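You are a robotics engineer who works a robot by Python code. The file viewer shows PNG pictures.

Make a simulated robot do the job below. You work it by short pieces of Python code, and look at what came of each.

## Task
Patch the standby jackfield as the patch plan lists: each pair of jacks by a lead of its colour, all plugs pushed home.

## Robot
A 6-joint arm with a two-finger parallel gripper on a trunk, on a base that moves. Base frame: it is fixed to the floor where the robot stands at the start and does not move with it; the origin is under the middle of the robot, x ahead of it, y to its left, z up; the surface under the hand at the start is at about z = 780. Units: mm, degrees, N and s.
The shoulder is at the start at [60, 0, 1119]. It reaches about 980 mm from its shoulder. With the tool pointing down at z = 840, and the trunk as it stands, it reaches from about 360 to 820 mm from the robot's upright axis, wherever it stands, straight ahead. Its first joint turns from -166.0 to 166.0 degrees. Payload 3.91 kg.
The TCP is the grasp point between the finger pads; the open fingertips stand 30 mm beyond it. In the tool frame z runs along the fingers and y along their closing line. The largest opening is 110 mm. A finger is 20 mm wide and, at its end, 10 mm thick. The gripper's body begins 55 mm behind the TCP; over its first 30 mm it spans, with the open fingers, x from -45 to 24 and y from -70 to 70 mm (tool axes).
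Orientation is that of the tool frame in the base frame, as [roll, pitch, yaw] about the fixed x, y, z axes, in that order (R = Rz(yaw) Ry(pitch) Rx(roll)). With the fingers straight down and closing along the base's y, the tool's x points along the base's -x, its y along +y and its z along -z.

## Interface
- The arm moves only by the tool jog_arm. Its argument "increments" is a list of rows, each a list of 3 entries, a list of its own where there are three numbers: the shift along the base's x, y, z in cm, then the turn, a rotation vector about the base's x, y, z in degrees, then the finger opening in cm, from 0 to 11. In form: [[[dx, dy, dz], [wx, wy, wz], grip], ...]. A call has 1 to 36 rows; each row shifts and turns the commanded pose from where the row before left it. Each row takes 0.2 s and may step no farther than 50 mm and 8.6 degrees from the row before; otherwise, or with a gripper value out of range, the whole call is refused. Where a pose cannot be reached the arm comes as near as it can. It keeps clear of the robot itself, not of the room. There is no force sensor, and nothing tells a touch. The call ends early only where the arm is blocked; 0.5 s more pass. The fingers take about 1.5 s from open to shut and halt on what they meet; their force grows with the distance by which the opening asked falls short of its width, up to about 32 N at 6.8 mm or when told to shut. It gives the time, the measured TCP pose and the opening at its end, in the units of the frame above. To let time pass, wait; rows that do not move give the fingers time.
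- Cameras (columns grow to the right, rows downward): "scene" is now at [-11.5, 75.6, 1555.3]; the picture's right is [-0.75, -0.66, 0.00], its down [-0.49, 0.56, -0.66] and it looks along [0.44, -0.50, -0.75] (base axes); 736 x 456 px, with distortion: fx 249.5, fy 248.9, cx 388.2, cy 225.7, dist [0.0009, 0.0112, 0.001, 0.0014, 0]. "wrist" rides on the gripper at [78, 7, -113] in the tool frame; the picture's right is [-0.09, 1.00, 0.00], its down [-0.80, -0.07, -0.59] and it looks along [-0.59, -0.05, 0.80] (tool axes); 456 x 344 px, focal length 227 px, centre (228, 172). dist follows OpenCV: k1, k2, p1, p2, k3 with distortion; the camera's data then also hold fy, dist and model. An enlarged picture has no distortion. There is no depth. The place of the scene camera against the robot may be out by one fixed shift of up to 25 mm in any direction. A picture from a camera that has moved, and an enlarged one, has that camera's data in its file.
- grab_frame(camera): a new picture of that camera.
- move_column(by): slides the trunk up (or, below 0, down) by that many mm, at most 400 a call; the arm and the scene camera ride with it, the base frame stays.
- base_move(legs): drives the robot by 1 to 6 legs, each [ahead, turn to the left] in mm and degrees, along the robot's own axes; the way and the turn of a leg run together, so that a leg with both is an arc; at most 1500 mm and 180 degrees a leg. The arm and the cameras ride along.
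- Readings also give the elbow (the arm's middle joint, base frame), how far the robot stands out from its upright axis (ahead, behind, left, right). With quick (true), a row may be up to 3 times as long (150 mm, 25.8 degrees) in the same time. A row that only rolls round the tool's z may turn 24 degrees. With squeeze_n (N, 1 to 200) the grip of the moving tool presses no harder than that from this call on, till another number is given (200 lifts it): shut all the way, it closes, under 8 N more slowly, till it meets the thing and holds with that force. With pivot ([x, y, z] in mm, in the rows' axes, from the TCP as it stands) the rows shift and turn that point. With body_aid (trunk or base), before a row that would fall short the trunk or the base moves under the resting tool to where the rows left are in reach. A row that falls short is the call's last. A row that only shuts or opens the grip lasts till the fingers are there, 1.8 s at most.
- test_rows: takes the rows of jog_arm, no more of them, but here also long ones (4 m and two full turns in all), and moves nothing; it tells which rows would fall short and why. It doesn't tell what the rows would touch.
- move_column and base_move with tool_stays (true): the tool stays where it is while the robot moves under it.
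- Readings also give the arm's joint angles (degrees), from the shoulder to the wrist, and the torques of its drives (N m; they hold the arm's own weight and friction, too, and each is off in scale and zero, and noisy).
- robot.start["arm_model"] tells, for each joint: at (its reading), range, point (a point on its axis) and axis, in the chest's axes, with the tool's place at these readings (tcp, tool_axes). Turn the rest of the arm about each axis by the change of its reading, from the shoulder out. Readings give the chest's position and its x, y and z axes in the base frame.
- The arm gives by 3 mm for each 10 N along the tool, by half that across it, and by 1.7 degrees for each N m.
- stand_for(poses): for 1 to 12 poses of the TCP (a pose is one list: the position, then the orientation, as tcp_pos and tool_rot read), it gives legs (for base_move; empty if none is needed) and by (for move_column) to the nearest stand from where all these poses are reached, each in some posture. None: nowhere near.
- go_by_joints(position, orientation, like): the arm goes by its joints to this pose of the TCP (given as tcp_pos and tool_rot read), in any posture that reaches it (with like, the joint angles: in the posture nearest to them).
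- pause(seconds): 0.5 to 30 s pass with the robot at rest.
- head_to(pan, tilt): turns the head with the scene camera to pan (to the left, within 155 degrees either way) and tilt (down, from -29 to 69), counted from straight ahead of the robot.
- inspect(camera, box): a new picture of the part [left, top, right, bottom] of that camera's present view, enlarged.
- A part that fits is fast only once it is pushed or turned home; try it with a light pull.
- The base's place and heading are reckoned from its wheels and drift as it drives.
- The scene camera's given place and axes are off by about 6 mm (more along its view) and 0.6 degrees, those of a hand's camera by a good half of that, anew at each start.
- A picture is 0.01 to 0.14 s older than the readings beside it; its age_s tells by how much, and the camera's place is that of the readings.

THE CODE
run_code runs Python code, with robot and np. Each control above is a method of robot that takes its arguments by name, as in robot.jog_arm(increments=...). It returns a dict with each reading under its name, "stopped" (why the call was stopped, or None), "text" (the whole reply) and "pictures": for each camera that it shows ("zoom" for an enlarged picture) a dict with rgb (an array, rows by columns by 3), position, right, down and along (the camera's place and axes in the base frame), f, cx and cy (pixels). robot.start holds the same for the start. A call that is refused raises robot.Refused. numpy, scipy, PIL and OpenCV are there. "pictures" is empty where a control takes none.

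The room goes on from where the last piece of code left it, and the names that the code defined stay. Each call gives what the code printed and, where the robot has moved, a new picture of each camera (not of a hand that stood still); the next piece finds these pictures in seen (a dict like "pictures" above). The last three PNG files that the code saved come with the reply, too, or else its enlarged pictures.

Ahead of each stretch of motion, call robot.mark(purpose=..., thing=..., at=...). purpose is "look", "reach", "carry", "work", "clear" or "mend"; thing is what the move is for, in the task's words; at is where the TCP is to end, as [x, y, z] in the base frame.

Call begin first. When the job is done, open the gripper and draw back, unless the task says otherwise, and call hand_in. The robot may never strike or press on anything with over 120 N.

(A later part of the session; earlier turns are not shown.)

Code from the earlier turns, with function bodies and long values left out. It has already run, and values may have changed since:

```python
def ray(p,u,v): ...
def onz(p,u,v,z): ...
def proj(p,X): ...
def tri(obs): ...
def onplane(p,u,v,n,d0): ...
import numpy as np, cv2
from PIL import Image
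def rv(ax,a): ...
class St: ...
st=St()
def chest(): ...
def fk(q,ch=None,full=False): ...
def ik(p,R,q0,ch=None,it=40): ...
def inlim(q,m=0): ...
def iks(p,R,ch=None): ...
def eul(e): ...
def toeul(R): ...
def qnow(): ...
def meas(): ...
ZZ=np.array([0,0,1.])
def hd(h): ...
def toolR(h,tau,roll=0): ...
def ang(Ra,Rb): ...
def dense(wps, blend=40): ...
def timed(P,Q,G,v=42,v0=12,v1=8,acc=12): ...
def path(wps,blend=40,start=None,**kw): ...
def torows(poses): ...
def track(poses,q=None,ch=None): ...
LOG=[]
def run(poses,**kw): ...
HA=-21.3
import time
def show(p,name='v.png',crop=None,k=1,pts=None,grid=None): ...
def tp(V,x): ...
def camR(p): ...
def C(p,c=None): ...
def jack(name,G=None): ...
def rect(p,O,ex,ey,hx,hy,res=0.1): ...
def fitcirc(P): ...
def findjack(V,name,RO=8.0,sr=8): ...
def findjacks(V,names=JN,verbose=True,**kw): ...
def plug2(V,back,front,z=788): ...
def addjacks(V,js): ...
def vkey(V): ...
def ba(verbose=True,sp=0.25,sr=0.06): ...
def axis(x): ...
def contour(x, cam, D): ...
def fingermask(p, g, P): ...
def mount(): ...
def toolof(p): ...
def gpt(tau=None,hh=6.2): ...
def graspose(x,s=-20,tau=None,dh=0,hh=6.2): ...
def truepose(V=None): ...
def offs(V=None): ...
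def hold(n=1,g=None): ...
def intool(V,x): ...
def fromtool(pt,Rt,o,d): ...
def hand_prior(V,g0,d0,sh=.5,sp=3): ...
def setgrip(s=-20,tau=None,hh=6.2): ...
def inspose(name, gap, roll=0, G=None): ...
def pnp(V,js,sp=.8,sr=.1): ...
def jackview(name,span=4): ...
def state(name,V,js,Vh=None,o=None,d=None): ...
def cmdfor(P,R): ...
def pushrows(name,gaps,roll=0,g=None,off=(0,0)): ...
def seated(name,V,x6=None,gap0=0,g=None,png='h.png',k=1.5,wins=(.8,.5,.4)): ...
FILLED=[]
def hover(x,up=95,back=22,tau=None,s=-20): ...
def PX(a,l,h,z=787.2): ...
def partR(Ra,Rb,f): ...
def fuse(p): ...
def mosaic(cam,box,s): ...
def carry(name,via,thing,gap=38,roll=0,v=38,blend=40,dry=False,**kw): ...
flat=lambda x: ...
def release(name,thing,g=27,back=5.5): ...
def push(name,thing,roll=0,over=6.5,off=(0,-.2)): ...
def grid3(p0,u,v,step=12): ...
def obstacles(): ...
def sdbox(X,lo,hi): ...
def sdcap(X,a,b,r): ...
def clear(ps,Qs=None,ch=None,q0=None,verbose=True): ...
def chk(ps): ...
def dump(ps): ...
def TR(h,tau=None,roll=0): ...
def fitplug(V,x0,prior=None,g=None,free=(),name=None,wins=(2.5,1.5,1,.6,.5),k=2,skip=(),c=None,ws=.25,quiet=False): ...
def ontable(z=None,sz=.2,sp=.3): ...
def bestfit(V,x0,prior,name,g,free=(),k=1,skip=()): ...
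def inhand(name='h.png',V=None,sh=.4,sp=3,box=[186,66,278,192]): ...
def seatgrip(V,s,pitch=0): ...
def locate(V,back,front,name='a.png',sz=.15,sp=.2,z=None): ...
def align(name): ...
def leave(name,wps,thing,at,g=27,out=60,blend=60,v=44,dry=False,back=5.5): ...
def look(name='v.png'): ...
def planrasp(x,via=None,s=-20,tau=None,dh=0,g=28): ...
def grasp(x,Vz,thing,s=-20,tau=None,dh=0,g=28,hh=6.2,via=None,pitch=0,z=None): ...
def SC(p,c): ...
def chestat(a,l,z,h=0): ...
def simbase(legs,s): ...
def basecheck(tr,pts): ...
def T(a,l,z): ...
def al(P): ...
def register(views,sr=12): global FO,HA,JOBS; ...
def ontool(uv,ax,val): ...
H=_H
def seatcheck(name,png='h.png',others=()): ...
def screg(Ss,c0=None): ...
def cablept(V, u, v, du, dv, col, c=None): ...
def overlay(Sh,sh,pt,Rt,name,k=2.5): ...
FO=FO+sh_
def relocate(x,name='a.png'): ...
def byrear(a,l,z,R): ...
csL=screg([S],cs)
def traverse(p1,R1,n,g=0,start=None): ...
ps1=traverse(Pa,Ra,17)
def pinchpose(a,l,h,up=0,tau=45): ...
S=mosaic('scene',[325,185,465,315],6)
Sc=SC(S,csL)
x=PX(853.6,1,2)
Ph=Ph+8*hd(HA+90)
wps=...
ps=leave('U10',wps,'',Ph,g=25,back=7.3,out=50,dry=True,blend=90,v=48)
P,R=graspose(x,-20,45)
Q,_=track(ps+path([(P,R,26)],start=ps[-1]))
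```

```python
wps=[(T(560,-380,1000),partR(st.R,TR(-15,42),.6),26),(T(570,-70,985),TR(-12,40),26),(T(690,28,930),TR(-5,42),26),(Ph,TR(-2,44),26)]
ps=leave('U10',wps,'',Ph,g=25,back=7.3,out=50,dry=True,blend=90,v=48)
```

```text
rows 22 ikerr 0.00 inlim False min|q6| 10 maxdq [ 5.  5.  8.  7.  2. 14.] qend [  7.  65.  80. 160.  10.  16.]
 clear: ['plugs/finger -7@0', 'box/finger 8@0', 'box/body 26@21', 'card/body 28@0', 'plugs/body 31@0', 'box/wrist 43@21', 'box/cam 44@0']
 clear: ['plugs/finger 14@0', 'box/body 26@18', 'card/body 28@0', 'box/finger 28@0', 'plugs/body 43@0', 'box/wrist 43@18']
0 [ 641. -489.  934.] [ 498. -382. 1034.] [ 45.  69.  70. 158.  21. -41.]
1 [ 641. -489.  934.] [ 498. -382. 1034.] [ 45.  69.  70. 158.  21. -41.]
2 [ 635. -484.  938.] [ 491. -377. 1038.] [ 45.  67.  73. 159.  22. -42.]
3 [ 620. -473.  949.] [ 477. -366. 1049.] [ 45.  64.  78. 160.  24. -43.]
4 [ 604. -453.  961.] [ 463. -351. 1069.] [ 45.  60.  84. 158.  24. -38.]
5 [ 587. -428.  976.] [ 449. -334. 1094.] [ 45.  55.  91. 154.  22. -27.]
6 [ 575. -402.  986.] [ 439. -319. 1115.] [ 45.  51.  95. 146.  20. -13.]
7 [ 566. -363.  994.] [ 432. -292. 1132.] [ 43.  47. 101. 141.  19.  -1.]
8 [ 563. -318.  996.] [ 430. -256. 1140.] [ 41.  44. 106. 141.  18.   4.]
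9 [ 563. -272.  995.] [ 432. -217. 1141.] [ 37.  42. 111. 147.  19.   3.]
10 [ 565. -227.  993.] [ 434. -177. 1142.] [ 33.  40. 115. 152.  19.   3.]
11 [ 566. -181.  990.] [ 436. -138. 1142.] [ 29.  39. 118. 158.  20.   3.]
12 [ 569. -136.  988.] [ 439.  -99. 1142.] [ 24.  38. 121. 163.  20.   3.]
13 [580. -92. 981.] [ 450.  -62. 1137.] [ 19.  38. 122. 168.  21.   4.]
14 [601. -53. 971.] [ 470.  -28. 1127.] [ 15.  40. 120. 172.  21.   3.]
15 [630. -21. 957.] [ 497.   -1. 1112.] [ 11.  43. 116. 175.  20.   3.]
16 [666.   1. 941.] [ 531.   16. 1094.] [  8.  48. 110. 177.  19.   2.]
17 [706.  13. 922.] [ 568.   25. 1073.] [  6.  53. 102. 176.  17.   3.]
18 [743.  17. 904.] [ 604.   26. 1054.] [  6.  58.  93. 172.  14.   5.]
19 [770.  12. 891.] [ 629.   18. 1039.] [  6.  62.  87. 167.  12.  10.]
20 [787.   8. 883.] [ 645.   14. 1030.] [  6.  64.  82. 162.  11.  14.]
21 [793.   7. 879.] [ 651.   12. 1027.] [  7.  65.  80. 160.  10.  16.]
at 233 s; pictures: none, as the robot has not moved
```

```python
wps=[(T(560,-380,1000),partR(st.R,TR(-10,42),.6),26),(T(570,-70,985),TR(0,40),26),(T(690,28,930),TR(4,42),26),(Ph,TR(2,43),26)]
ps=leave('U10',wps,'',Ph,g=25,back=7.3,out=50,dry=True,blend=90,v=48)
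```

```text
rows 22 ikerr 0.00 inlim True min|q6| 10 maxdq [ 5.  5.  8. 10.  3. 16.] qend [  7.  66.  80. 138.  10.  34.]
 clear: ['plugs/finger -7@0', 'box/finger 8@0', 'box/body 22@21', 'card/body 28@0', 'plugs/body 31@0', 'box/wrist 35@21', 'box/fore 40@21', 'box/cam 44@0']
 clear: ['plugs/finger 14@0', 'box/body 22@18', 'card/body 28@0', 'box/finger 28@0', 'box/wrist 35@18', 'box/fore 40@18', 'plugs/body 42@0']
0 [ 641. -489.  934.] [ 498. -382. 1034.] [ 45.  69.  70. 158.  21. -41.]
1 [ 641. -489.  934.] [ 498. -382. 1034.] [ 45.  69.  70. 158.  21. -41.]
2 [ 635. -484.  938.] [ 491. -377. 1038.] [ 45.  67.  73. 159.  22. -42.]
3 [ 620. -473.  948.] [ 477. -366. 1049.] [ 45.  64.  78. 160.  24. -43.]
4 [ 604. -453.  961.] [ 463. -352. 1070.] [ 46.  60.  84. 157.  23. -37.]
5 [ 587. -427.  976.] [ 447. -337. 1096.] [ 46.  55.  90. 150.  21. -24.]
6 [ 574. -401.  987.] [ 437. -323. 1117.] [ 45.  51.  95. 139.  20.  -8.]
7 [ 566. -360.  994.] [ 429. -297. 1134.] [ 44.  47. 100. 130.  19.   6.]
8 [ 563. -315.  996.] [ 427. -265. 1141.] [ 42.  44. 106. 128.  20.  13.]
9 [ 564. -269.  995.] [ 428. -229. 1143.] [ 39.  42. 110. 130.  20.  13.]
10 [ 565. -224.  992.] [ 430. -193. 1144.] [ 35.  40. 114. 133.  21.  14.]
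11 [ 566. -179.  990.] [ 432. -156. 1144.] [ 31.  39. 117. 136.  21.  15.]
12 [ 569. -134.  987.] [ 436. -121. 1143.] [ 27.  38. 120. 139.  22.  16.]
13 [581. -91. 981.] [ 448.  -85. 1137.] [ 22.  39. 121. 143.  22.  17.]
14 [602. -52. 971.] [ 468.  -53. 1126.] [ 18.  40. 119. 147.  22.  17.]
15 [631. -20. 957.] [ 497.  -25. 1112.] [ 13.  44. 115. 150.  21.  16.]
16 [667.   1. 940.] [ 531.   -6. 1094.] [ 10.  48. 109. 153.  20.  16.]
17 [706.  13. 922.] [ 569.    6. 1074.] [  8.  53. 101. 153.  17.  18.]
18 [743.  17. 904.] [ 605.   10. 1055.] [  7.  58.  93. 150.  15.  21.]
19 [770.  12. 891.] [ 631.    6. 1041.] [  7.  62.  86. 145.  12.  26.]
20 [787.   8. 883.] [ 647.    3. 1033.] [  7.  65.  82. 141.  11.  31.]
21 [793.   7. 879.] [ 654.    2. 1029.] [  7.  66.  80. 138.  10.  34.]
at 233 s; pictures: none, as the robot has not moved
```

```python
leave('U10',wps,'outer plug of the far yellow lead',graspose(x)[0],g=25,back=7.3,out=50,blend=90,v=48)
V=look()
S=mosaic('scene',[400,160,520,270],6); show(S,'s.png',k=1.3,grid=50)
```

```text
rows 22 ikerr 0.00 inlim True min|q6| 10 maxdq [ 5.  5.  8. 10.  3. 16.] qend [  7.  66.  80. 138.  10.  34.]
 clear: ['plugs/finger -7@0', 'box/finger 8@0', 'box/body 22@21', 'card/body 28@0', 'plugs/body 31@0', 'box/wrist 35@21', 'box/fore 40@21', 'box/cam 44@0']
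 clear: ['plugs/finger 14@0', 'box/body 22@18', 'card/body 28@0', 'box/finger 28@0', 'box/wrist 35@18', 'box/fore 40@18', 'plugs/body 42@0']
t 237.8 tcp [765.5, -272.6, 879.6] err [ 0.1 -0.2 -0.1] [ 0.21 -0.07  0.41] grip 25.7 q [  7.5  65.1  80.3 137.3  10.6  34.7]
at 238 s; pictures: scene, wrist, v.png, s.png
```

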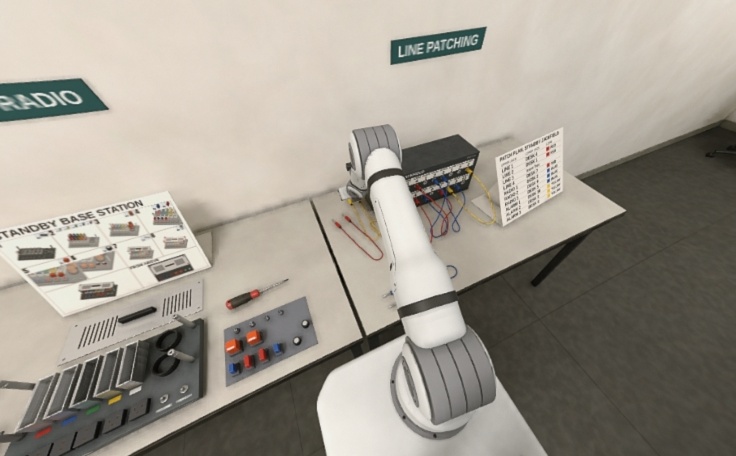

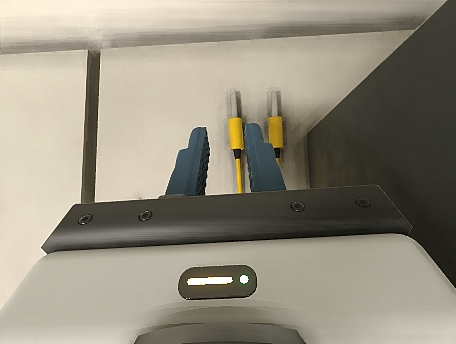

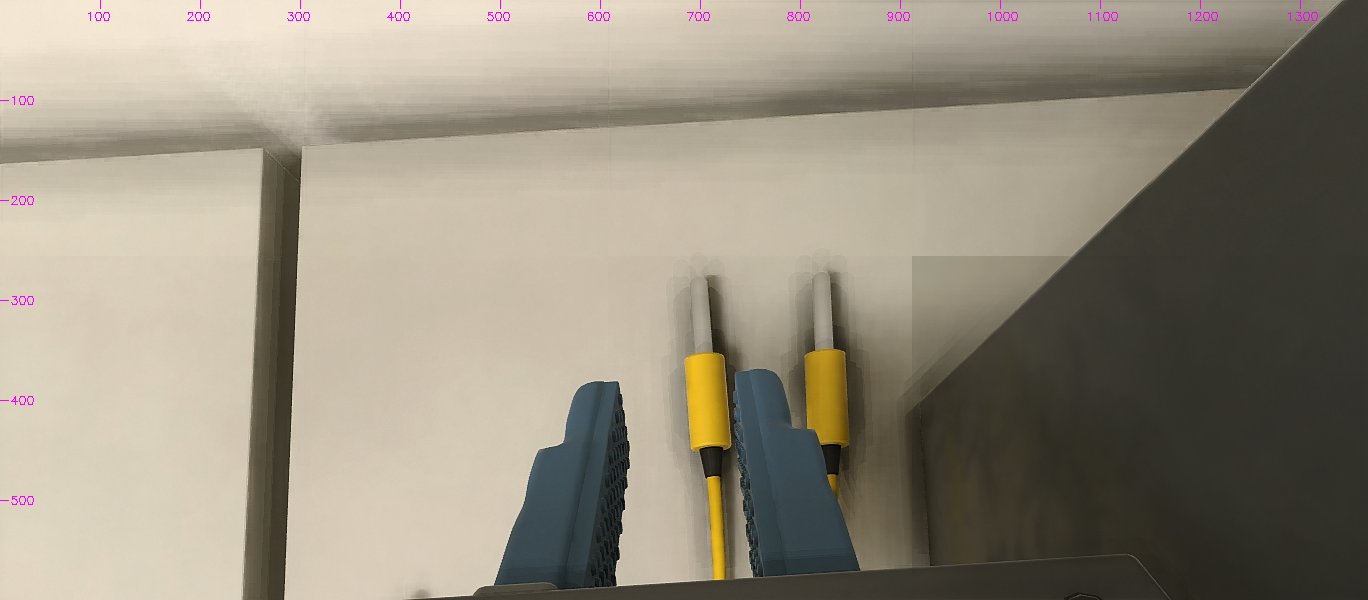

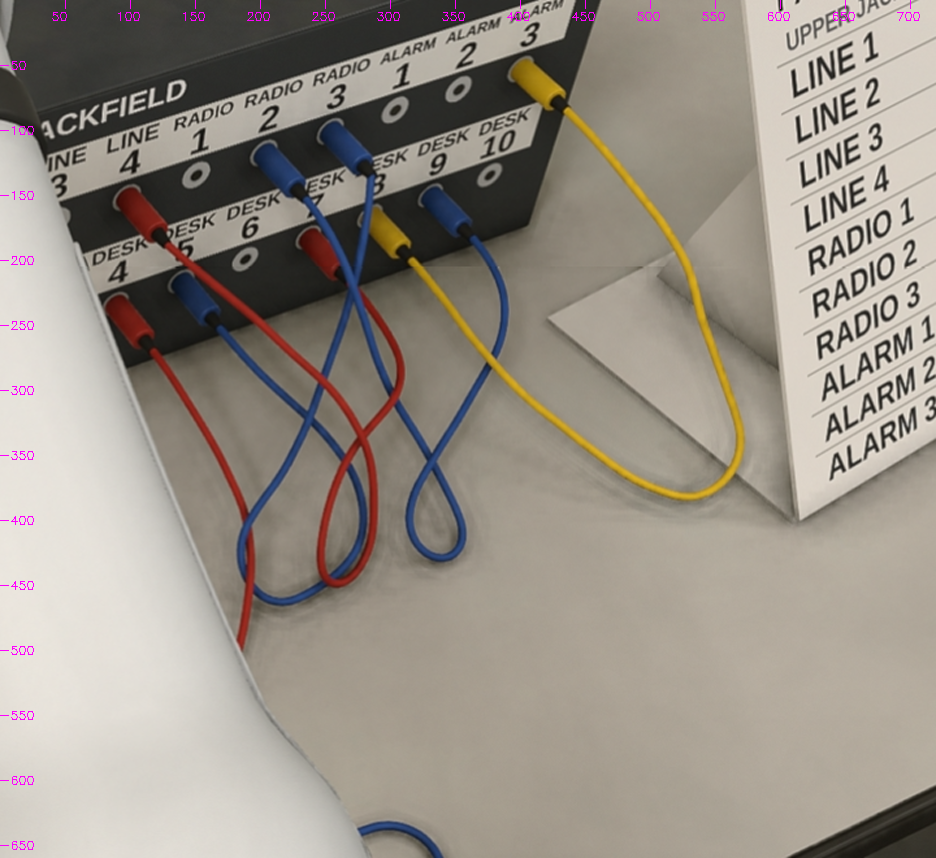

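```python
x,Vz=locate(V,(711,448),(705,354))
p=C(V);print('box edge',al(onz(p,921,408,780.4)),al(onz(p,930,560,780.4)))
ps=planrasp(x,g=26)
```

```text
plug [851.33   3.43 786.86] head 2.51 pitch 0.09 [] good 89/92
box edge [832.4  -71.92 779.97] [779.16 -71.73 779.97]
rows 6 ikerr 0.00 inlim True min|q6| 11 maxdq [0. 3. 3. 3. 1. 3.] qend [  8.  76.  69. 142.  13.  29.]
 clear: ['box/body 16@3', 'box/wrist 18@4', 'box/fore 23@4', 'table/body 36@5']
at 238 s; pictures: a.png
```

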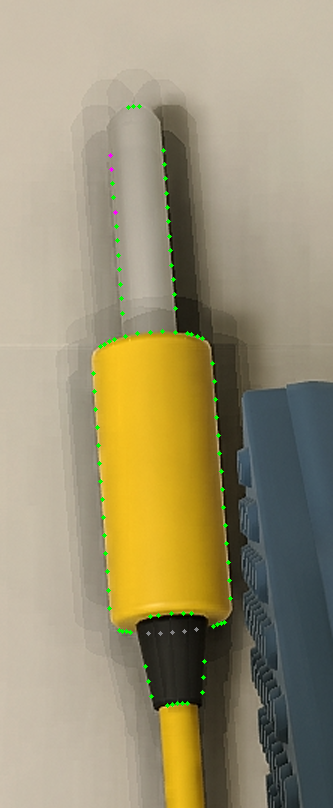

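```python
S=mosaic('scene',[330,115,440,225],6);Sc=SC(S,csL)
q=qnow();_,_,pts,axs=fk(q,None,True);w=st.p-205*st.R[:,2]
print(al(w),[np.round(al(p_)) for p_ in pts],[np.round(al(a_*100)) for a_ in axs])
def ring(c,ax,r,n=24):
    u=np.cross(ax,[.3,.5,.8]);u/=np.linalg.norm(u);v=np.cross(ax,u);t=np.linspace(0,2*np.pi,n,endpoint=False);return c+r*(np.cos(t)[:,None]*u+np.sin(t)[:,None]*v)
pp=np.vstack([ring(w+s*45*axs[4],axs[4],42) for s in(-1,1)]+[w[None]])
show(S,'s.png',k=1.6,pts=proj(Sc,pp),grid=50)
```

```text
[ 653.77    2.02 1029.21] [array([  41.,   88., 1019.]), array([  41.,   88., 1179.]), array([ 416.,   35., 1314.]), array([ 513.,   21., 1238.]), array([ 655.,    2., 1030.]), array([702.,   4., 979.])] [array([   0.,   -0., -100.]), array([14., 99.,  0.]), array([14., 99.,  0.]), array([ 56.,  -8., -82.]), array([ 45., -81.,  39.]), array([ 68.,   3., -73.])]
at 238 s; pictures: s.png
```

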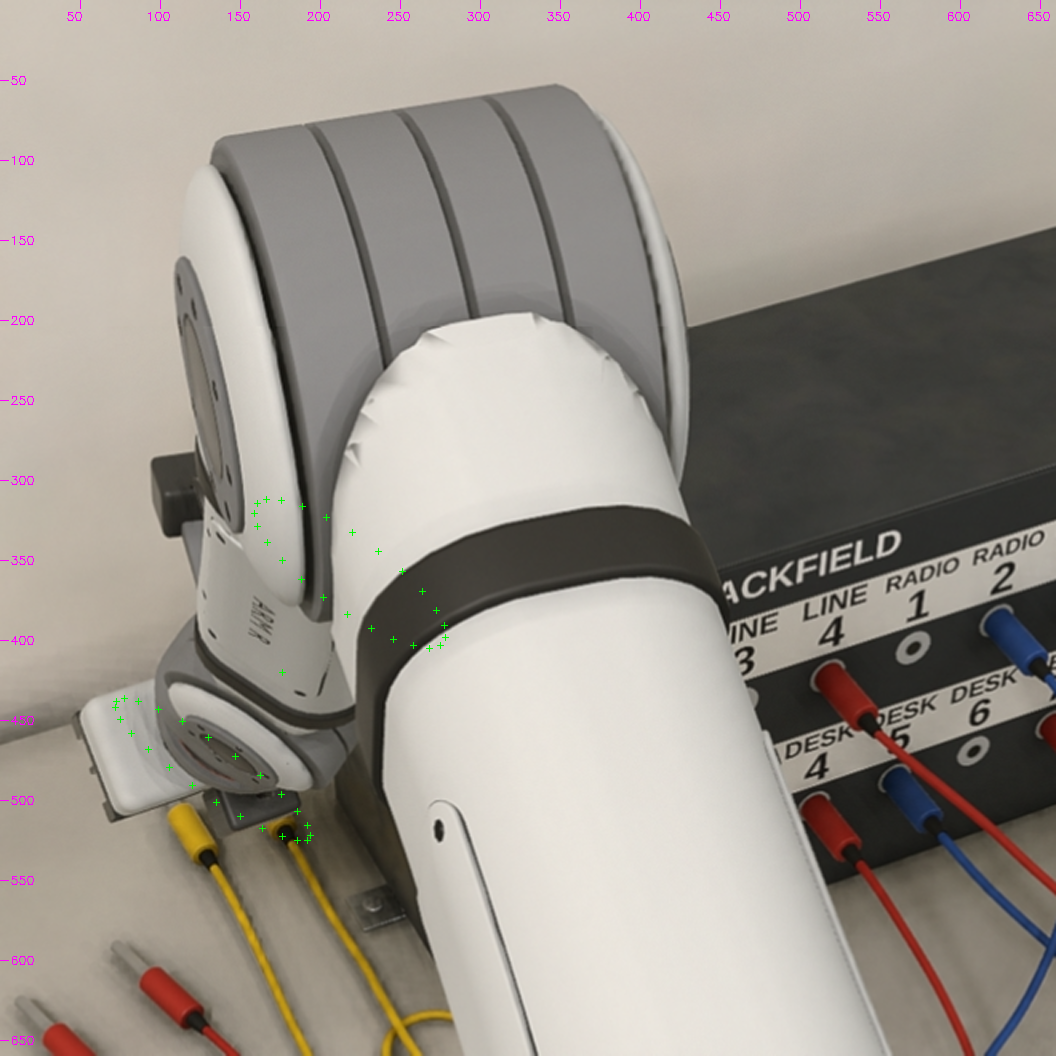

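```python
grasp(x,Vz,'outer plug of the far yellow lead',s=-21,g=26)
```

```text
rows 5 ikerr 0.00 inlim True min|q6| 11 maxdq [0. 3. 3. 4. 1. 4.] qend [  8.  76.  70. 145.  13.  27.]
 clear: ['box/body 16@3', 'box/wrist 19@3', 'box/fore 24@3', 'table/body 36@4']
t 239.8 tcp [784.8, -284.5, 809.0] err [-0.2  1.1 -0.6] [0.07 0.3  0.09] grip 12.4 q [  7.8  76.2  69.4 143.7  12.3  27.9]
plug [851.76   3.48 786.88] head 2.51 pitch 0.08 [29.75] good 69/70
 in hand [10.23 -0.12 40.26] [ 0.71 -0.    0.7 ] grip point [-4.68 -0.09 25.47] plug z 787.3 ls 29.75
at 240 s; pictures: scene, wrist, h.png
```

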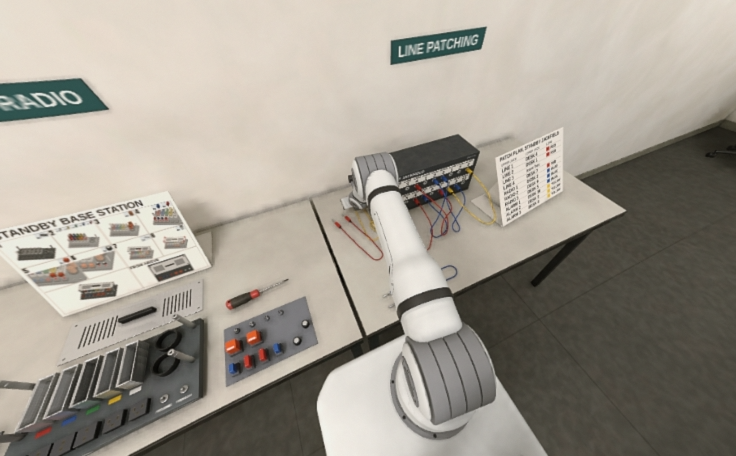

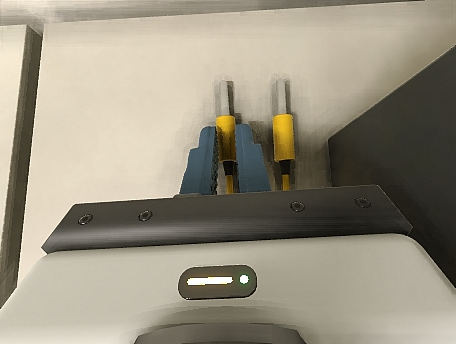

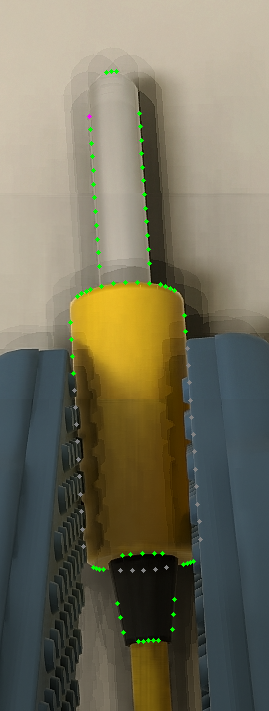

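```python
wps=[(st.p+45*ZZ-15*hd(HA)+6*hd(HA+90),st.R),(T(690,22,950),TR(12,43)),(T(520,15,1100),TR(28,45)),(T(425,5,1335),TR(30,45))]
ps=path(wps,blend=90,v=36,v0=8,v1=6,acc=7);chk(ps);dump(ps)
```

```text
rows 23 ikerr 0.00 inlim True min|q6| 13 maxdq [2. 5. 7. 8. 4. 8.] qend [ 30. -14. 125.  49.  55.  95.]
 clear: ['box/body 17@0', 'box/wrist 20@0', 'box/fore 25@0', 'table/body 44@0']
0 [814.   2. 817.] [669.  -2. 961.] [  8.  75.  71. 146.  13.  26.]
1 [809.   4. 831.] [664.  -1. 975.] [  8.  73.  74. 147.  13.  25.]
2 [798.   7. 849.] [653.   0. 994.] [  8.  69.  78. 147.  14.  24.]
3 [778.  10. 869.] [ 634.   -1. 1015.] [  8.  65.  84. 146.  16.  24.]
4 [753.  14. 894.] [ 611.   -2. 1041.] [  8.  60.  91. 143.  18.  25.]
5 [727.  17. 918.] [ 587.   -5. 1066.] [  9.  55.  97. 139.  19.  26.]
6 [700.  19. 942.] [ 561.   -9. 1090.] [ 10.  50. 103. 135.  21.  27.]
7 [673.  20. 965.] [ 536.  -14. 1114.] [ 11.  46. 109. 131.  23.  28.]
8 [647.  20. 988.] [ 511.  -19. 1137.] [ 12.  41. 114. 126.  24.  30.]
9 [ 620.   19. 1012.] [ 485.  -26. 1160.] [ 14.  36. 119. 120.  26.  32.]
10 [ 593.   18. 1035.] [ 460.  -34. 1183.] [ 16.  32. 123. 114.  28.  35.]
11 [ 567.   17. 1060.] [ 436.  -40. 1206.] [ 18.  27. 126. 107.  29.  38.]
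12 [ 543.   16. 1086.] [ 413.  -46. 1232.] [ 19.  22. 129. 100.  30.  43.]
13 [ 522.   14. 1115.] [ 394.  -51. 1260.] [ 21.  16. 131.  92.  32.  49.]
14 [ 504.   13. 1145.] [ 376.  -55. 1290.] [ 23.  11. 132.  83.  34.  57.]
15 [ 489.   12. 1177.] [ 362.  -58. 1322.] [ 24.   6. 133.  75.  36.  65.]
16 [ 475.   10. 1210.] [ 349.  -60. 1355.] [ 25.   1. 132.  67.  39.  73.]
17 [ 462.    9. 1243.] [ 336.  -62. 1388.] [ 26.  -4. 131.  61.  42.  80.]
18 [ 449.    8. 1275.] [ 323.  -64. 1420.] [ 28.  -7. 129.  56.  46.  86.]
19 [ 439.    7. 1299.] [ 314.  -65. 1444.] [ 29. -10. 127.  53.  50.  90.]
20 [ 432.    6. 1318.] [ 306.  -66. 1463.] [ 30. -12. 126.  51.  52.  93.]
21 [ 427.    5. 1330.] [ 302.  -67. 1474.] [ 30. -13. 125.  49.  54.  94.]
22 [ 425.    5. 1335.] [ 299.  -67. 1480.] [ 30. -14. 125.  49.  55.  95.]
at 240 s; pictures: none, as the robot has not moved
```

```python
wps=[(st.p+45*ZZ-15*hd(HA)+6*hd(HA+90),st.R),(T(690,22,950),TR(12,43)),(T(525,15,1100),TR(28,45)),(T(450,5,1345),TR(30,45))]
ps=path(wps,blend=90,v=34,v0=8,v1=6,acc=7);chk(ps)
tr=robot.test_rows(increments=torows(ps));print(tr['text'][:400])
```

```text
rows 24 ikerr 0.00 inlim True min|q6| 13 maxdq [2. 5. 6. 8. 4. 8.] qend [ 28. -11. 121.  48.  54.  98.]
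 clear: ['box/body 17@0', 'box/wrist 20@0', 'box/fore 25@0', 'table/body 44@0']
every row is in reach
at 240 s; pictures: scene, wrist
```

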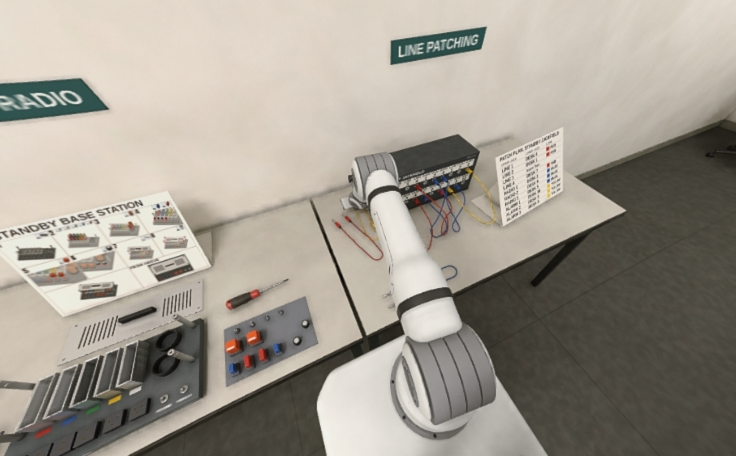

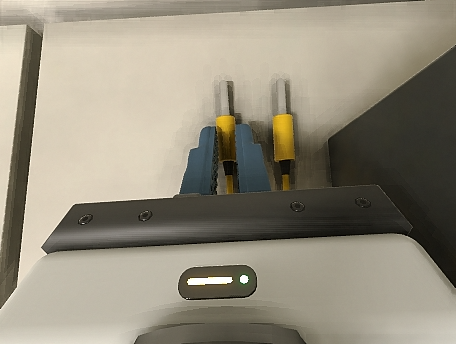

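```python
robot.mark(purpose='carry',thing='yellow lead for DESK 10, up out of the other leads',at=list(ps[-1][0]))
r=run(ps)
S=mosaic('scene',[280,90,520,330],4);Sc=SC(S,csL);show(S,'s.png',k=1.2,grid=100)
```

```text
t 245.0 tcp [442.9, -152.9, 1345.5] err [-0.1  1.   0.1] [-0.08  0.49 -0.09] grip 12.4 q [ 28.  -10.8 120.3  47.5  54.3  98.4]
at 246 s; pictures: scene, wrist, s.png
```

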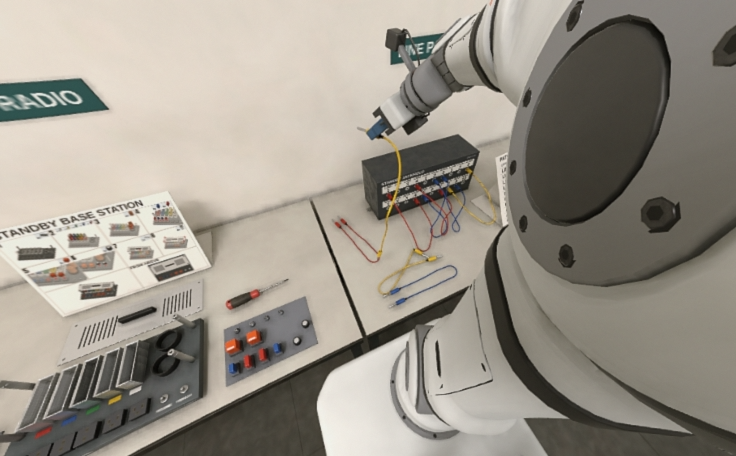

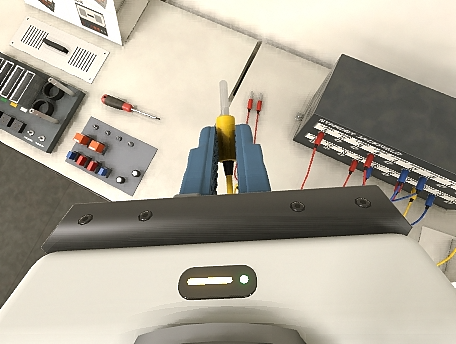

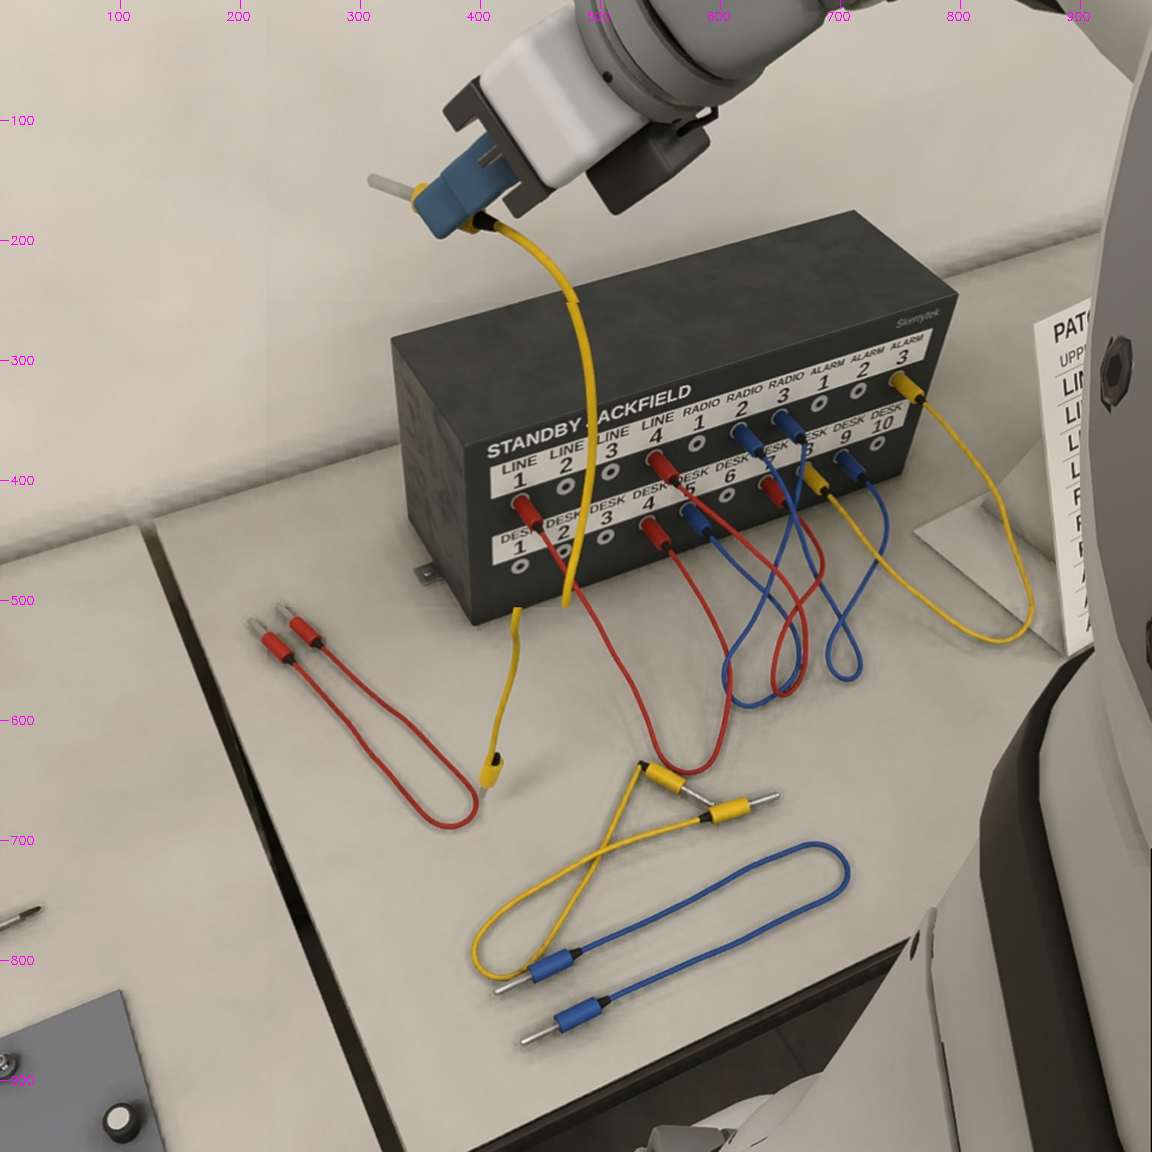

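```python
ims=[]
for i in range(4):
    z=robot.inspect(camera='scene',box=[330,120,450,300])['pictures']['zoom'];ims.append(z['rgb']);print(z['rgb'].shape,z.get('age_s'))
    time.sleep(.3)
Image.fromarray(np.hstack([cv2.resize(i_,None,fx=1.0,fy=1.0) for i_ in ims[:4]])).save('s.png')
```

```text
(454, 736, 3) 0.027
(454, 736, 3) 0.038
(454, 736, 3) 0.049
(454, 736, 3) 0.041
at 249 s; pictures: none, as the robot has not moved
```

View /tmp/s.png

```text
The path /tmp/s.png does not exist. Please provide a valid path.
```

```python
Image.fromarray(np.hstack([i_[:,220:520] for i_ in ims[:4]])).save('a.png')
```

```text
at 249 s; pictures: a.png
```

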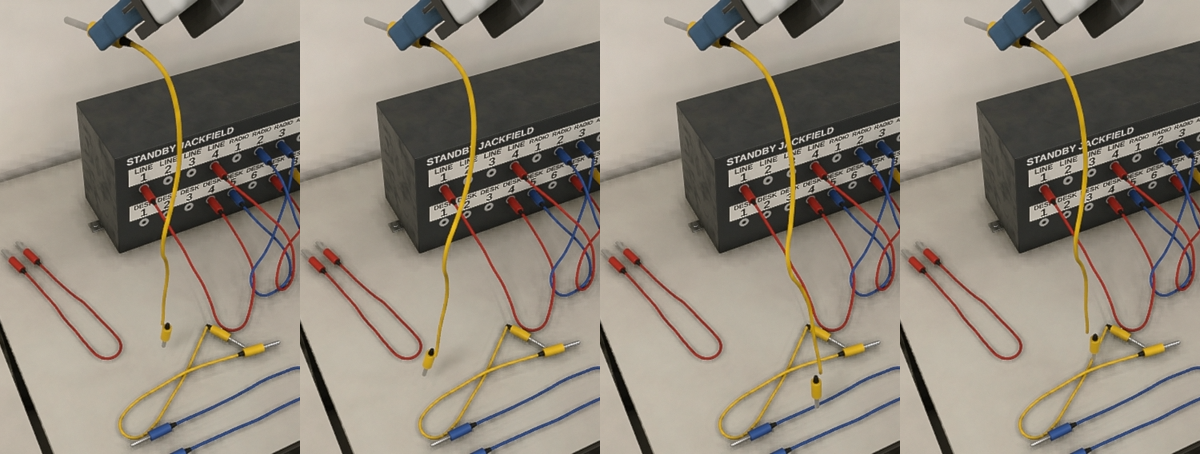

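```python
def onl(p,u,v,l):
    o,d=ray(p,u,v);n=hd(HA+90);return o+d*((l-(o-FO)@n)/(d@n))
uvs=[(770,333),(800,366),(830,410),(845,450),(856,490),(859,512),(845,530),(825,534),(790,518),(745,478),(715,445),(690,412)]
ls=[-506,-509,-514,-519,-524,-522,-505,-490,-467,-440,-427,-420]
Y1c=np.array([onl(Sc,*uv,l_) for uv,l_ in zip(uvs,ls)]);print(np.round(al(Y1c)),np.linalg.norm(np.diff(Y1c,axis=0),axis=1).sum())
def dens(P,step=5):
    s=np.r_[0,np.cumsum(np.linalg.norm(np.diff(P,axis=0),axis=1))];t=np.arange(0,s[-1],step);return np.stack([np.interp(t,s,P[:,j]) for j in range(3)],1)
_obst=globals().get('_obst',obstacles);EXTRA={}
def obstacles():
    O=_obst();O.update(EXTRA);return O
EXTRA={'strand':dens(Y1c[:7]),'d8':dens(Y1c[7:])}
for roll in (-30,-36,-42,-48):
    pp=[(*inspose('D10',gp,roll),13) for gp in (70,38,15,0)]
    Qs,E=track(path(pp[:1]));Q2,_=track(pp,Qs[-1]);print(roll,np.round(Q2[0]),np.round(Q2[-1]));clear(pp,Q2)
```

```text
[[ 636. -506.  922.]
 [ 585. -509.  913.]
 [ 533. -514.  892.]
 [ 500. -519.  860.]
 [ 471. -524.  823.]
 [ 455. -522.  805.]
 [ 450. -505.  789.]
 [ 461. -490.  779.]
 [ 493. -467.  784.]
 [ 547. -440.  808.]
 [ 591. -427.  825.]
 [ 635. -420.  842.]] 470.9729835335428
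-30 [ 52.  73.  72. 122.  24.  -0.] [ 48.  78.  58. 109.  18.  17.]
 clear: ['strand/body -12@3', 'card/body 3@0', 'box/finger 8@3', 'plugs/finger 8@3', 'strand/finger 11@0', 'plugs/body 14@3', 'd8/body 26@3', 'box/cam 33@3', 'card/wrist 37@1', 'strand/wrist 38@3']
-36 [ 52.  73.  74. 137.  26. -19.] [ 47.  78.  61. 131.  18.  -8.]
 clear: ['strand/body -9@3', 'plugs/finger 6@3', 'box/finger 8@3', 'card/body 9@0', 'strand/finger 15@0', 'plugs/body 17@3', 'd8/body 19@3', 'box/cam 33@3', 'plugs/cam 44@3', 'strand/wrist 44@3']
-42 [ 51.  73.  76. 149.  29. -34.] [ 46.  78.  63. 149.  21. -29.]
 clear: ['strand/body -5@3', 'plugs/finger 3@3', 'box/finger 8@3', 'd8/body 13@3', 'card/body 15@0', 'strand/finger 19@0', 'plugs/body 20@3', 'plugs/cam 28@3', 'box/cam 34@3', 'd8/finger 43@3', 'table/body 44@0']
-48 [ 50.  74.  77. 158.  34. -45.] [ 45.  78.  64. 161.  25. -45.]
 clear: ['strand/body -1@3', 'plugs/finger -0@3', 'd8/body 7@3', 'box/finger 8@3', 'plugs/cam 13@3', 'plugs/body 16@3', 'card/body 22@0', 'strand/finger 23@0', 'box/cam 34@3', 'd8/finger 37@3', 'table/body 38@0']
at 249 s; pictures: none, as the robot has not moved
```

```python
def twinuv(n=6,box=[340,215,430,285]):
    out=[]
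    for i in range(n):
        z=robot.inspect(camera='scene',box=box)['pictures']['zoom'];out.append(z);time.sleep(.15)
    return out
Zs=twinuv(6)
Image.fromarray(np.vstack([np.hstack([z['rgb'][:,170:570] for z in Zs[i:i+3]]) for i in (0,3)])).save('a.png')
```

```text
at 253 s; pictures: a.png
```

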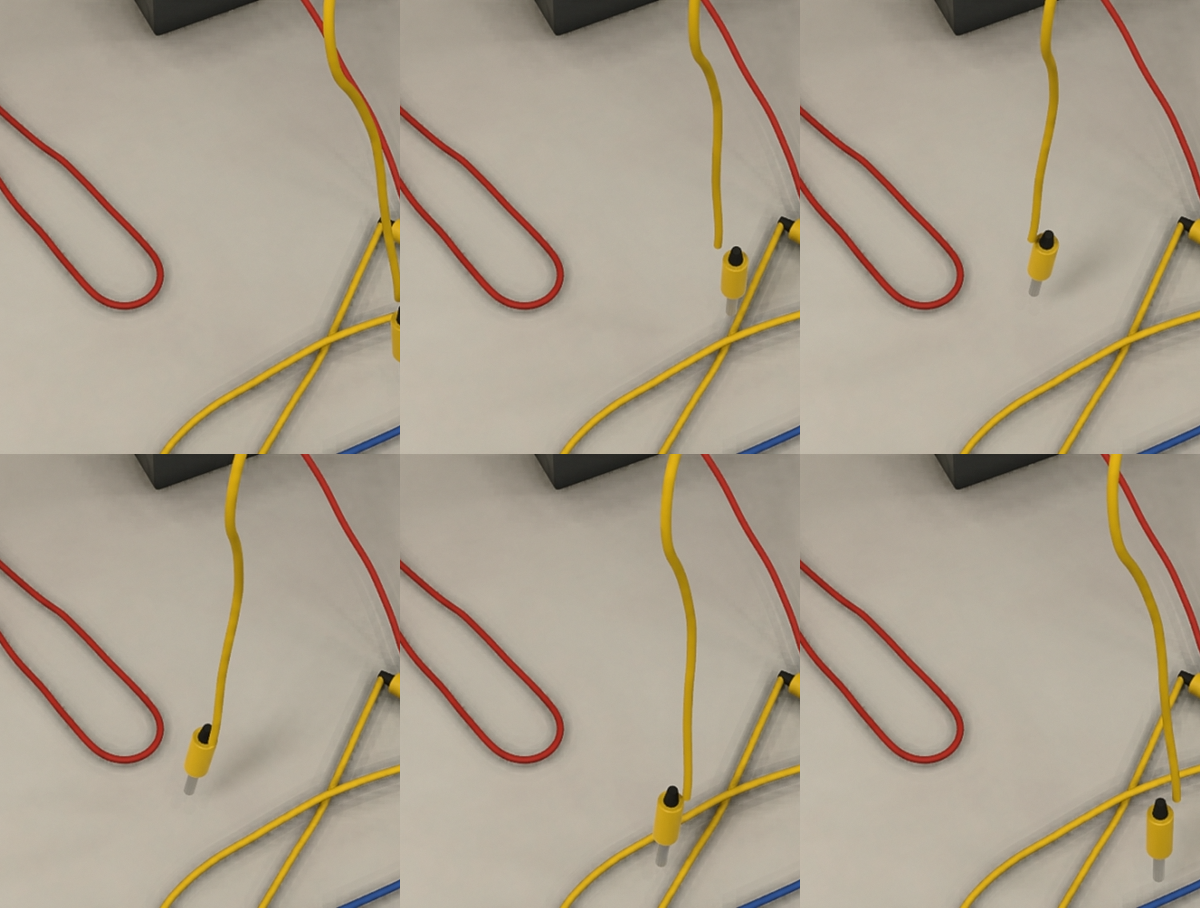

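```python
Zc=SC(dict(Zs[0],position=np.array(Zs[0]['position']),right=np.array(Zs[0]['right']),down=np.array(Zs[0]['down']),along=np.array(Zs[0]['along'])),csL)
rear=st.p+st.R@(H.o-42*H.d);dirh=st.R@H.d;nrm=np.cross(dirh,ZZ);print(al(rear),al(dirh*100))
for uv in [(170+305,287),(170+298,350)]:
    o,d=ray(Zc,*uv)
    for z in (800,820,840,860,880,900,920):
        X=o+d*(z-o[2])/d[2];print(uv,z,np.round(al(X)),'behind %.0f side %.0f'%((rear-X)@dirh,(X-rear)@nrm))
```

```text
[ 444.52    1.9  1323.6 ] [86.52 50.14  0.39]
(475, 287) 800 [445. -66. 800.] behind 35 side 59
(475, 287) 820 [434. -60. 820.] behind 41 side 48
(475, 287) 840 [423. -53. 840.] behind 48 side 37
(475, 287) 860 [413. -46. 860.] behind 54 side 26
(475, 287) 880 [402. -40. 880.] behind 60 side 15
(475, 287) 900 [391. -33. 900.] behind 66 side 3
(475, 287) 920 [380. -27. 920.] behind 72 side -8
(468, 350) 800 [410. -43. 800.] behind 55 side 22
(468, 350) 820 [400. -37. 820.] behind 60 side 11
(468, 350) 840 [390. -31. 840.] behind 66 side 1
(468, 350) 860 [380. -25. 860.] behind 72 side -9
(468, 350) 880 [369. -19. 880.] behind 77 side -19
(468, 350) 900 [359. -13. 900.] behind 83 side -30
(468, 350) 920 [349.  -7. 920.] behind 89 side -40
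at 253 s; pictures: none, as the robot has not moved
```

```python
roll=-38
Pd,Rd=inspose('D10',60,roll);qd=track(path([(Pd,Rd)]))[0][-1];print(qd)
for h in (-120,-90,-60,-30,0,30,60,90,120,150,180):
    P,R=graspose(PX(360,-385,h),-20,45)
    mid=(T(420,-420,960),TR(h/2,40))
    pp=path([mid,(P+60*ZZ,R),(P,R)],start=(Pd,Rd,20));Qs,E=track(pp,qd)
    print(h,np.round(Qs[-1]),'err %.1f'%E.max(),'inlim',all(inlim(q,2) for q in Qs),'minq5 %.0f'%np.abs(Qs[:,4]).min(),[('%s/%s %.0f'%(*k,v)) for v,k,i in clear(pp[-1:],Qs[-1:],verbose=False)[:2]])
```

```text
[ 50.72  73.22  73.11 141.12  26.   -23.11]
-120 [ 37.  67.  98. 278.  45. -22.] err 0.0 inlim False minq5 17 ['table/body 37', 'd8/finger 128']
-90 [ 42.  64. 113. 230.  43.  -3.] err 0.0 inlim False minq5 17 ['table/body 37', 'd8/finger 137']
-60 [ 54.  63. 120. 186.  48.   0.] err 0.0 inlim False minq5 21 ['table/body 37', 'd8/finger 149']
-30 [ 66.  64. 116. 143.  44.   1.] err 0.0 inlim True minq5 25 ['table/body 37', 'd8/finger 148']
0 [ 73.  66. 102.  94.  43.  17.] err 0.0 inlim True minq5 26 ['table/body 37', 'd8/finger 137']
30 [73. 71. 83. 56. 56. 31.] err 0.0 inlim True minq5 26 ['table/body 37', 'd8/finger 128']
60 [69. 80. 60. 34. 76. 31.] err 0.0 inlim True minq5 26 ['table/body 37', 'card/body 84']
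90 [63. 91. 33. 18. 97. 22.] err 0.0 inlim True minq5 26 ['table/body 37', 'card/body 48']
120 [ 56. 101.  12.   2. 112.   3.] err 16.3 inlim False minq5 26 ['card/wrist 6', 'card/fore 11']
150 [ 49.  96.  23. -14. 104. -18.] err 0.0 inlim True minq5 26 ['card/wrist -4', 'card/fore 1']
180 [ 43.  83.  53. -29.  82. -29.] err 0.0 inlim True minq5 26 ['table/body 37', 'plugs/wrist 45']
at 253 s; pictures: none, as the robot has not moved
```

```python
def byhang(a,l,zr,R,b=66):
    d=R@H.d;d=d*[1,1,0];d/=np.linalg.norm(d);X=T(a,l,0)+b*d;X[2]=zr
    return X-R@(H.o-42*H.d)
d0=st.R@H.d*[1,1,0];d0/=np.linalg.norm(d0);h0=al(rear-66*d0);print(h0)
vs=np.r_[(np.arange(7)+.5)/7*29,[29]*8,[26,21,15,9,4]];s=np.cumsum(vs);print(s[-1])
ltd=-272;std=h0[1]-ltd
ps=[];Ra=st.R.copy();Rb=TR(0,45)
for si in s:
    f=min(si/std,1);sm=f*f*(3-2*f)
    # height: level at first, then on a 45 degree line through the touchdown
    zl=1263-(si-std);zr=-12*np.log(np.exp(-(1323.6-1323.6)/12)+np.exp(-(zl-1323.6)/12))+1323.6
    R=partR(Ra,Rb,min(1,si/s[-1])**.9);ps.append((byhang(h0[0]+(358-h0[0])*sm,h0[1]-si,zr,R),R,0))
chk(ps);dump(ps)
print(robot.test_rows(increments=torows(ps))['text'][:300])
```

```text
[ 387.41  -31.19 1323.6 ]
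408.5
rows 20 ikerr 0.00 inlim True min|q6| 47 maxdq [4. 5. 3. 2. 2. 3.] qend [65. 38. 93. 62. 47. 72.]
 clear: []
0 [ 450.    3. 1345.] [ 324.  -69. 1490.] [ 28. -11. 120.  48.  54.  98.]
1 [ 450.   -4. 1345.] [ 324.  -75. 1490.] [ 29. -10. 120.  48.  54.  97.]
2 [ 451.  -16. 1345.] [ 323.  -84. 1490.] [ 31. -10. 120.  48.  55.  97.]
3 [ 450.  -32. 1345.] [ 321.  -97. 1490.] [ 33.  -9. 119.  48.  55.  96.]
4 [ 449.  -52. 1345.] [ 318. -114. 1490.] [ 36.  -8. 118.  49.  56.  95.]
5 [ 447.  -77. 1345.] [ 314. -135. 1490.] [ 39.  -7. 117.  49.  57.  94.]
6 [ 443. -106. 1345.] [ 308. -159. 1490.] [ 42.  -5. 115.  49.  58.  93.]
7 [ 439. -138. 1344.] [ 302. -186. 1489.] [ 46.  -3. 113.  49.  59.  92.]
8 [ 435. -169. 1343.] [ 296. -212. 1488.] [ 49.  -1. 111.  49.  60.  91.]
9 [ 431. -201. 1331.] [ 291. -239. 1476.] [ 52.   2. 109.  50.  59.  89.]
10 [ 429. -232. 1307.] [ 288. -265. 1452.] [ 54.   6. 109.  51.  57.  86.]
11 [ 429. -264. 1278.] [ 287. -291. 1423.] [ 57.  10. 108.  53.  55.  83.]
12 [ 429. -295. 1249.] [ 286. -318. 1394.] [ 58.  15. 107.  55.  53.  80.]
13 [ 430. -327. 1220.] [ 286. -344. 1365.] [ 60.  20. 105.  57.  51.  77.]
14 [ 430. -358. 1191.] [ 286. -371. 1336.] [ 61.  25. 102.  58.  50.  75.]
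15 [ 430. -387. 1165.] [ 285. -395. 1310.] [63. 29. 99. 60. 49. 73.]
16 [ 430. -409. 1144.] [ 285. -414. 1289.] [64. 33. 97. 61. 48. 72.]
17 [ 430. -426. 1129.] [ 285. -428. 1274.] [64. 35. 95. 61. 47. 72.]
18 [ 430. -435. 1120.] [ 285. -436. 1265.] [64. 37. 93. 62. 47. 72.]
19 [ 430. -440. 1116.] [ 285. -440. 1261.] [65. 38. 93. 62. 47. 72.]
every row is in reach
at 255 s; pictures: scene, wrist
```

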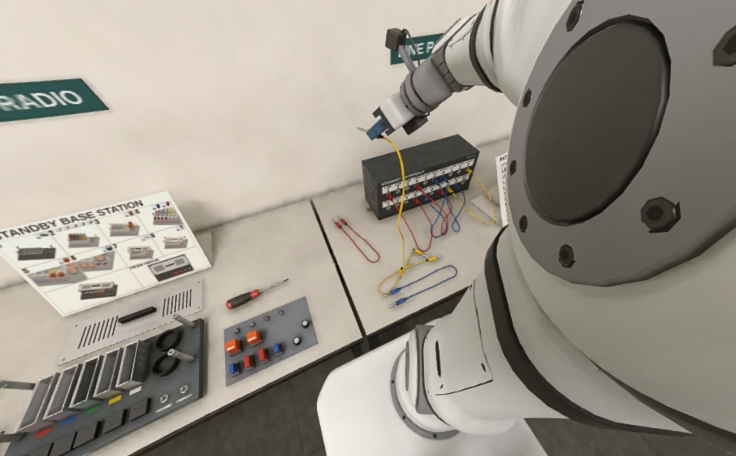

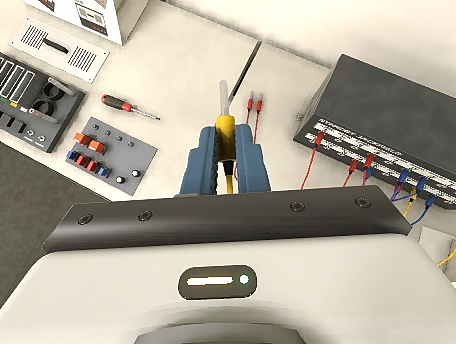

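```python
r=robot.pause(seconds=20)
Zs=twinuv(6)
Image.fromarray(np.vstack([np.hstack([z['rgb'][:,170:570] for z in Zs[i:i+3]]) for i in (0,3)])).save('a.png')
```

```text
at 278 s; pictures: scene, wrist, a.png
```

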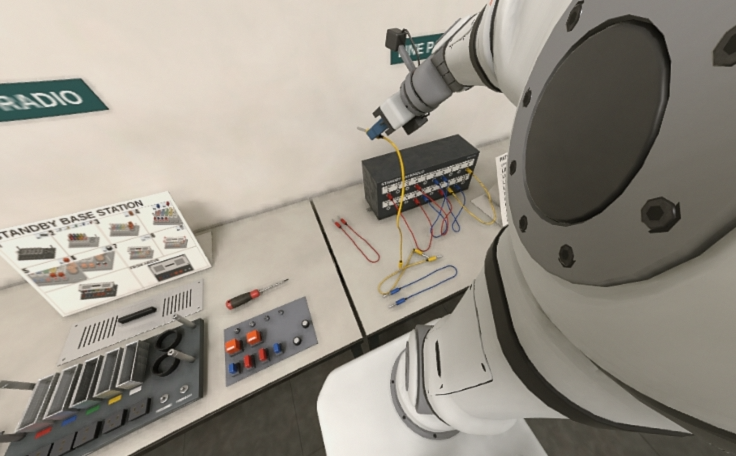

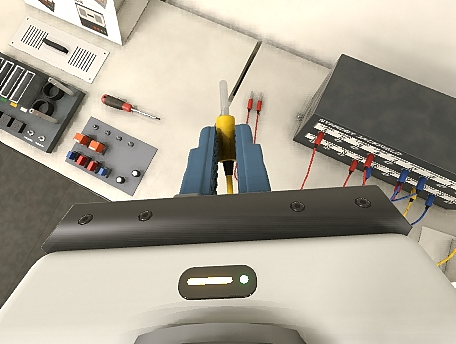

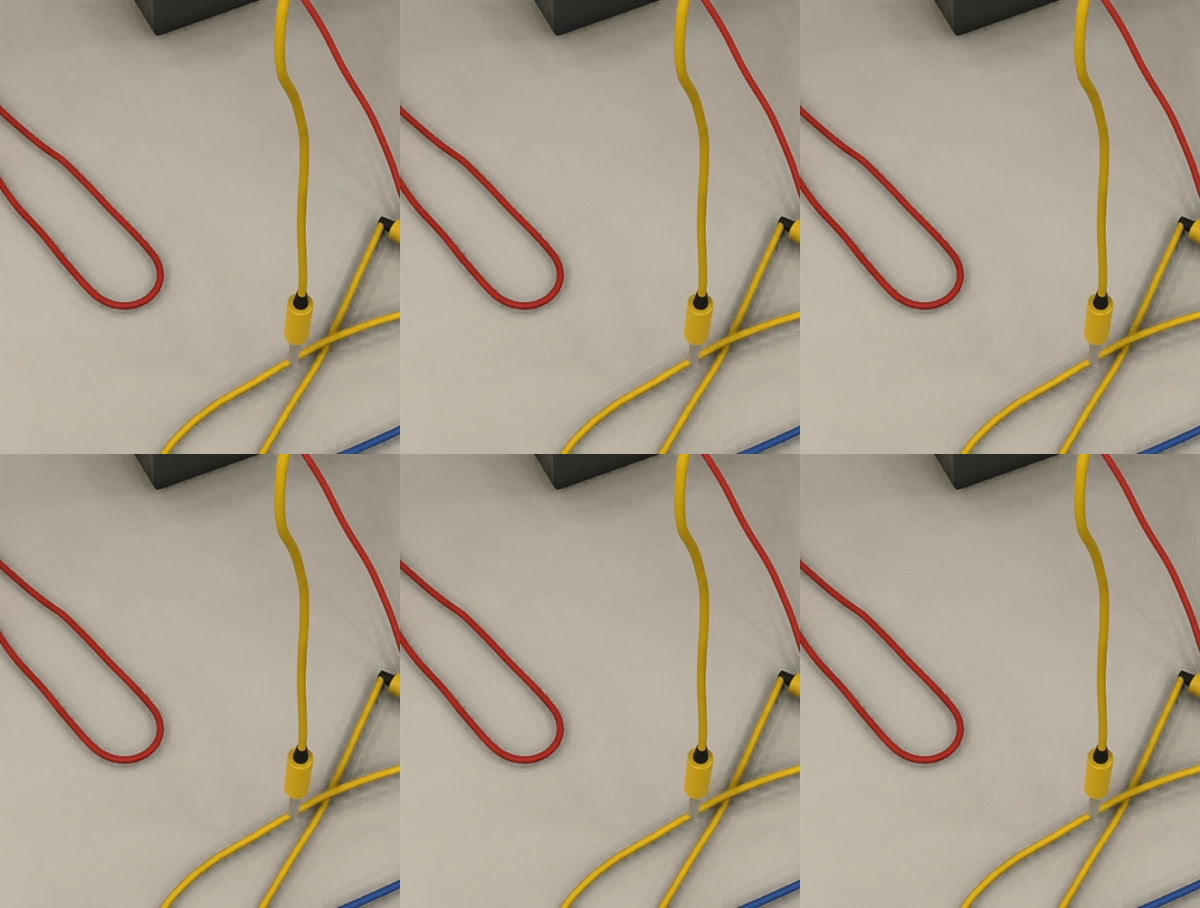

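```python
robot.mark(purpose='carry',thing='yellow plug to DESK 10, laying its twin on the free front strip',at=list(inspose('D10',38,roll)[0]))
r=run(ps)
S=mosaic('scene',[350,150,560,330],4);Sc=SC(S,csL);show(S,'s.png',k=1.4,grid=100)
```

```text
t 282.3 tcp [267.9, -562.8, 1114.3] err [-0.9  0.6 -2.4] [0.03 0.09 0.21] grip 12.4 q [64.7 37.9 92.5 61.5 46.9 71.4]
at 282 s; pictures: scene, wrist, s.png
```

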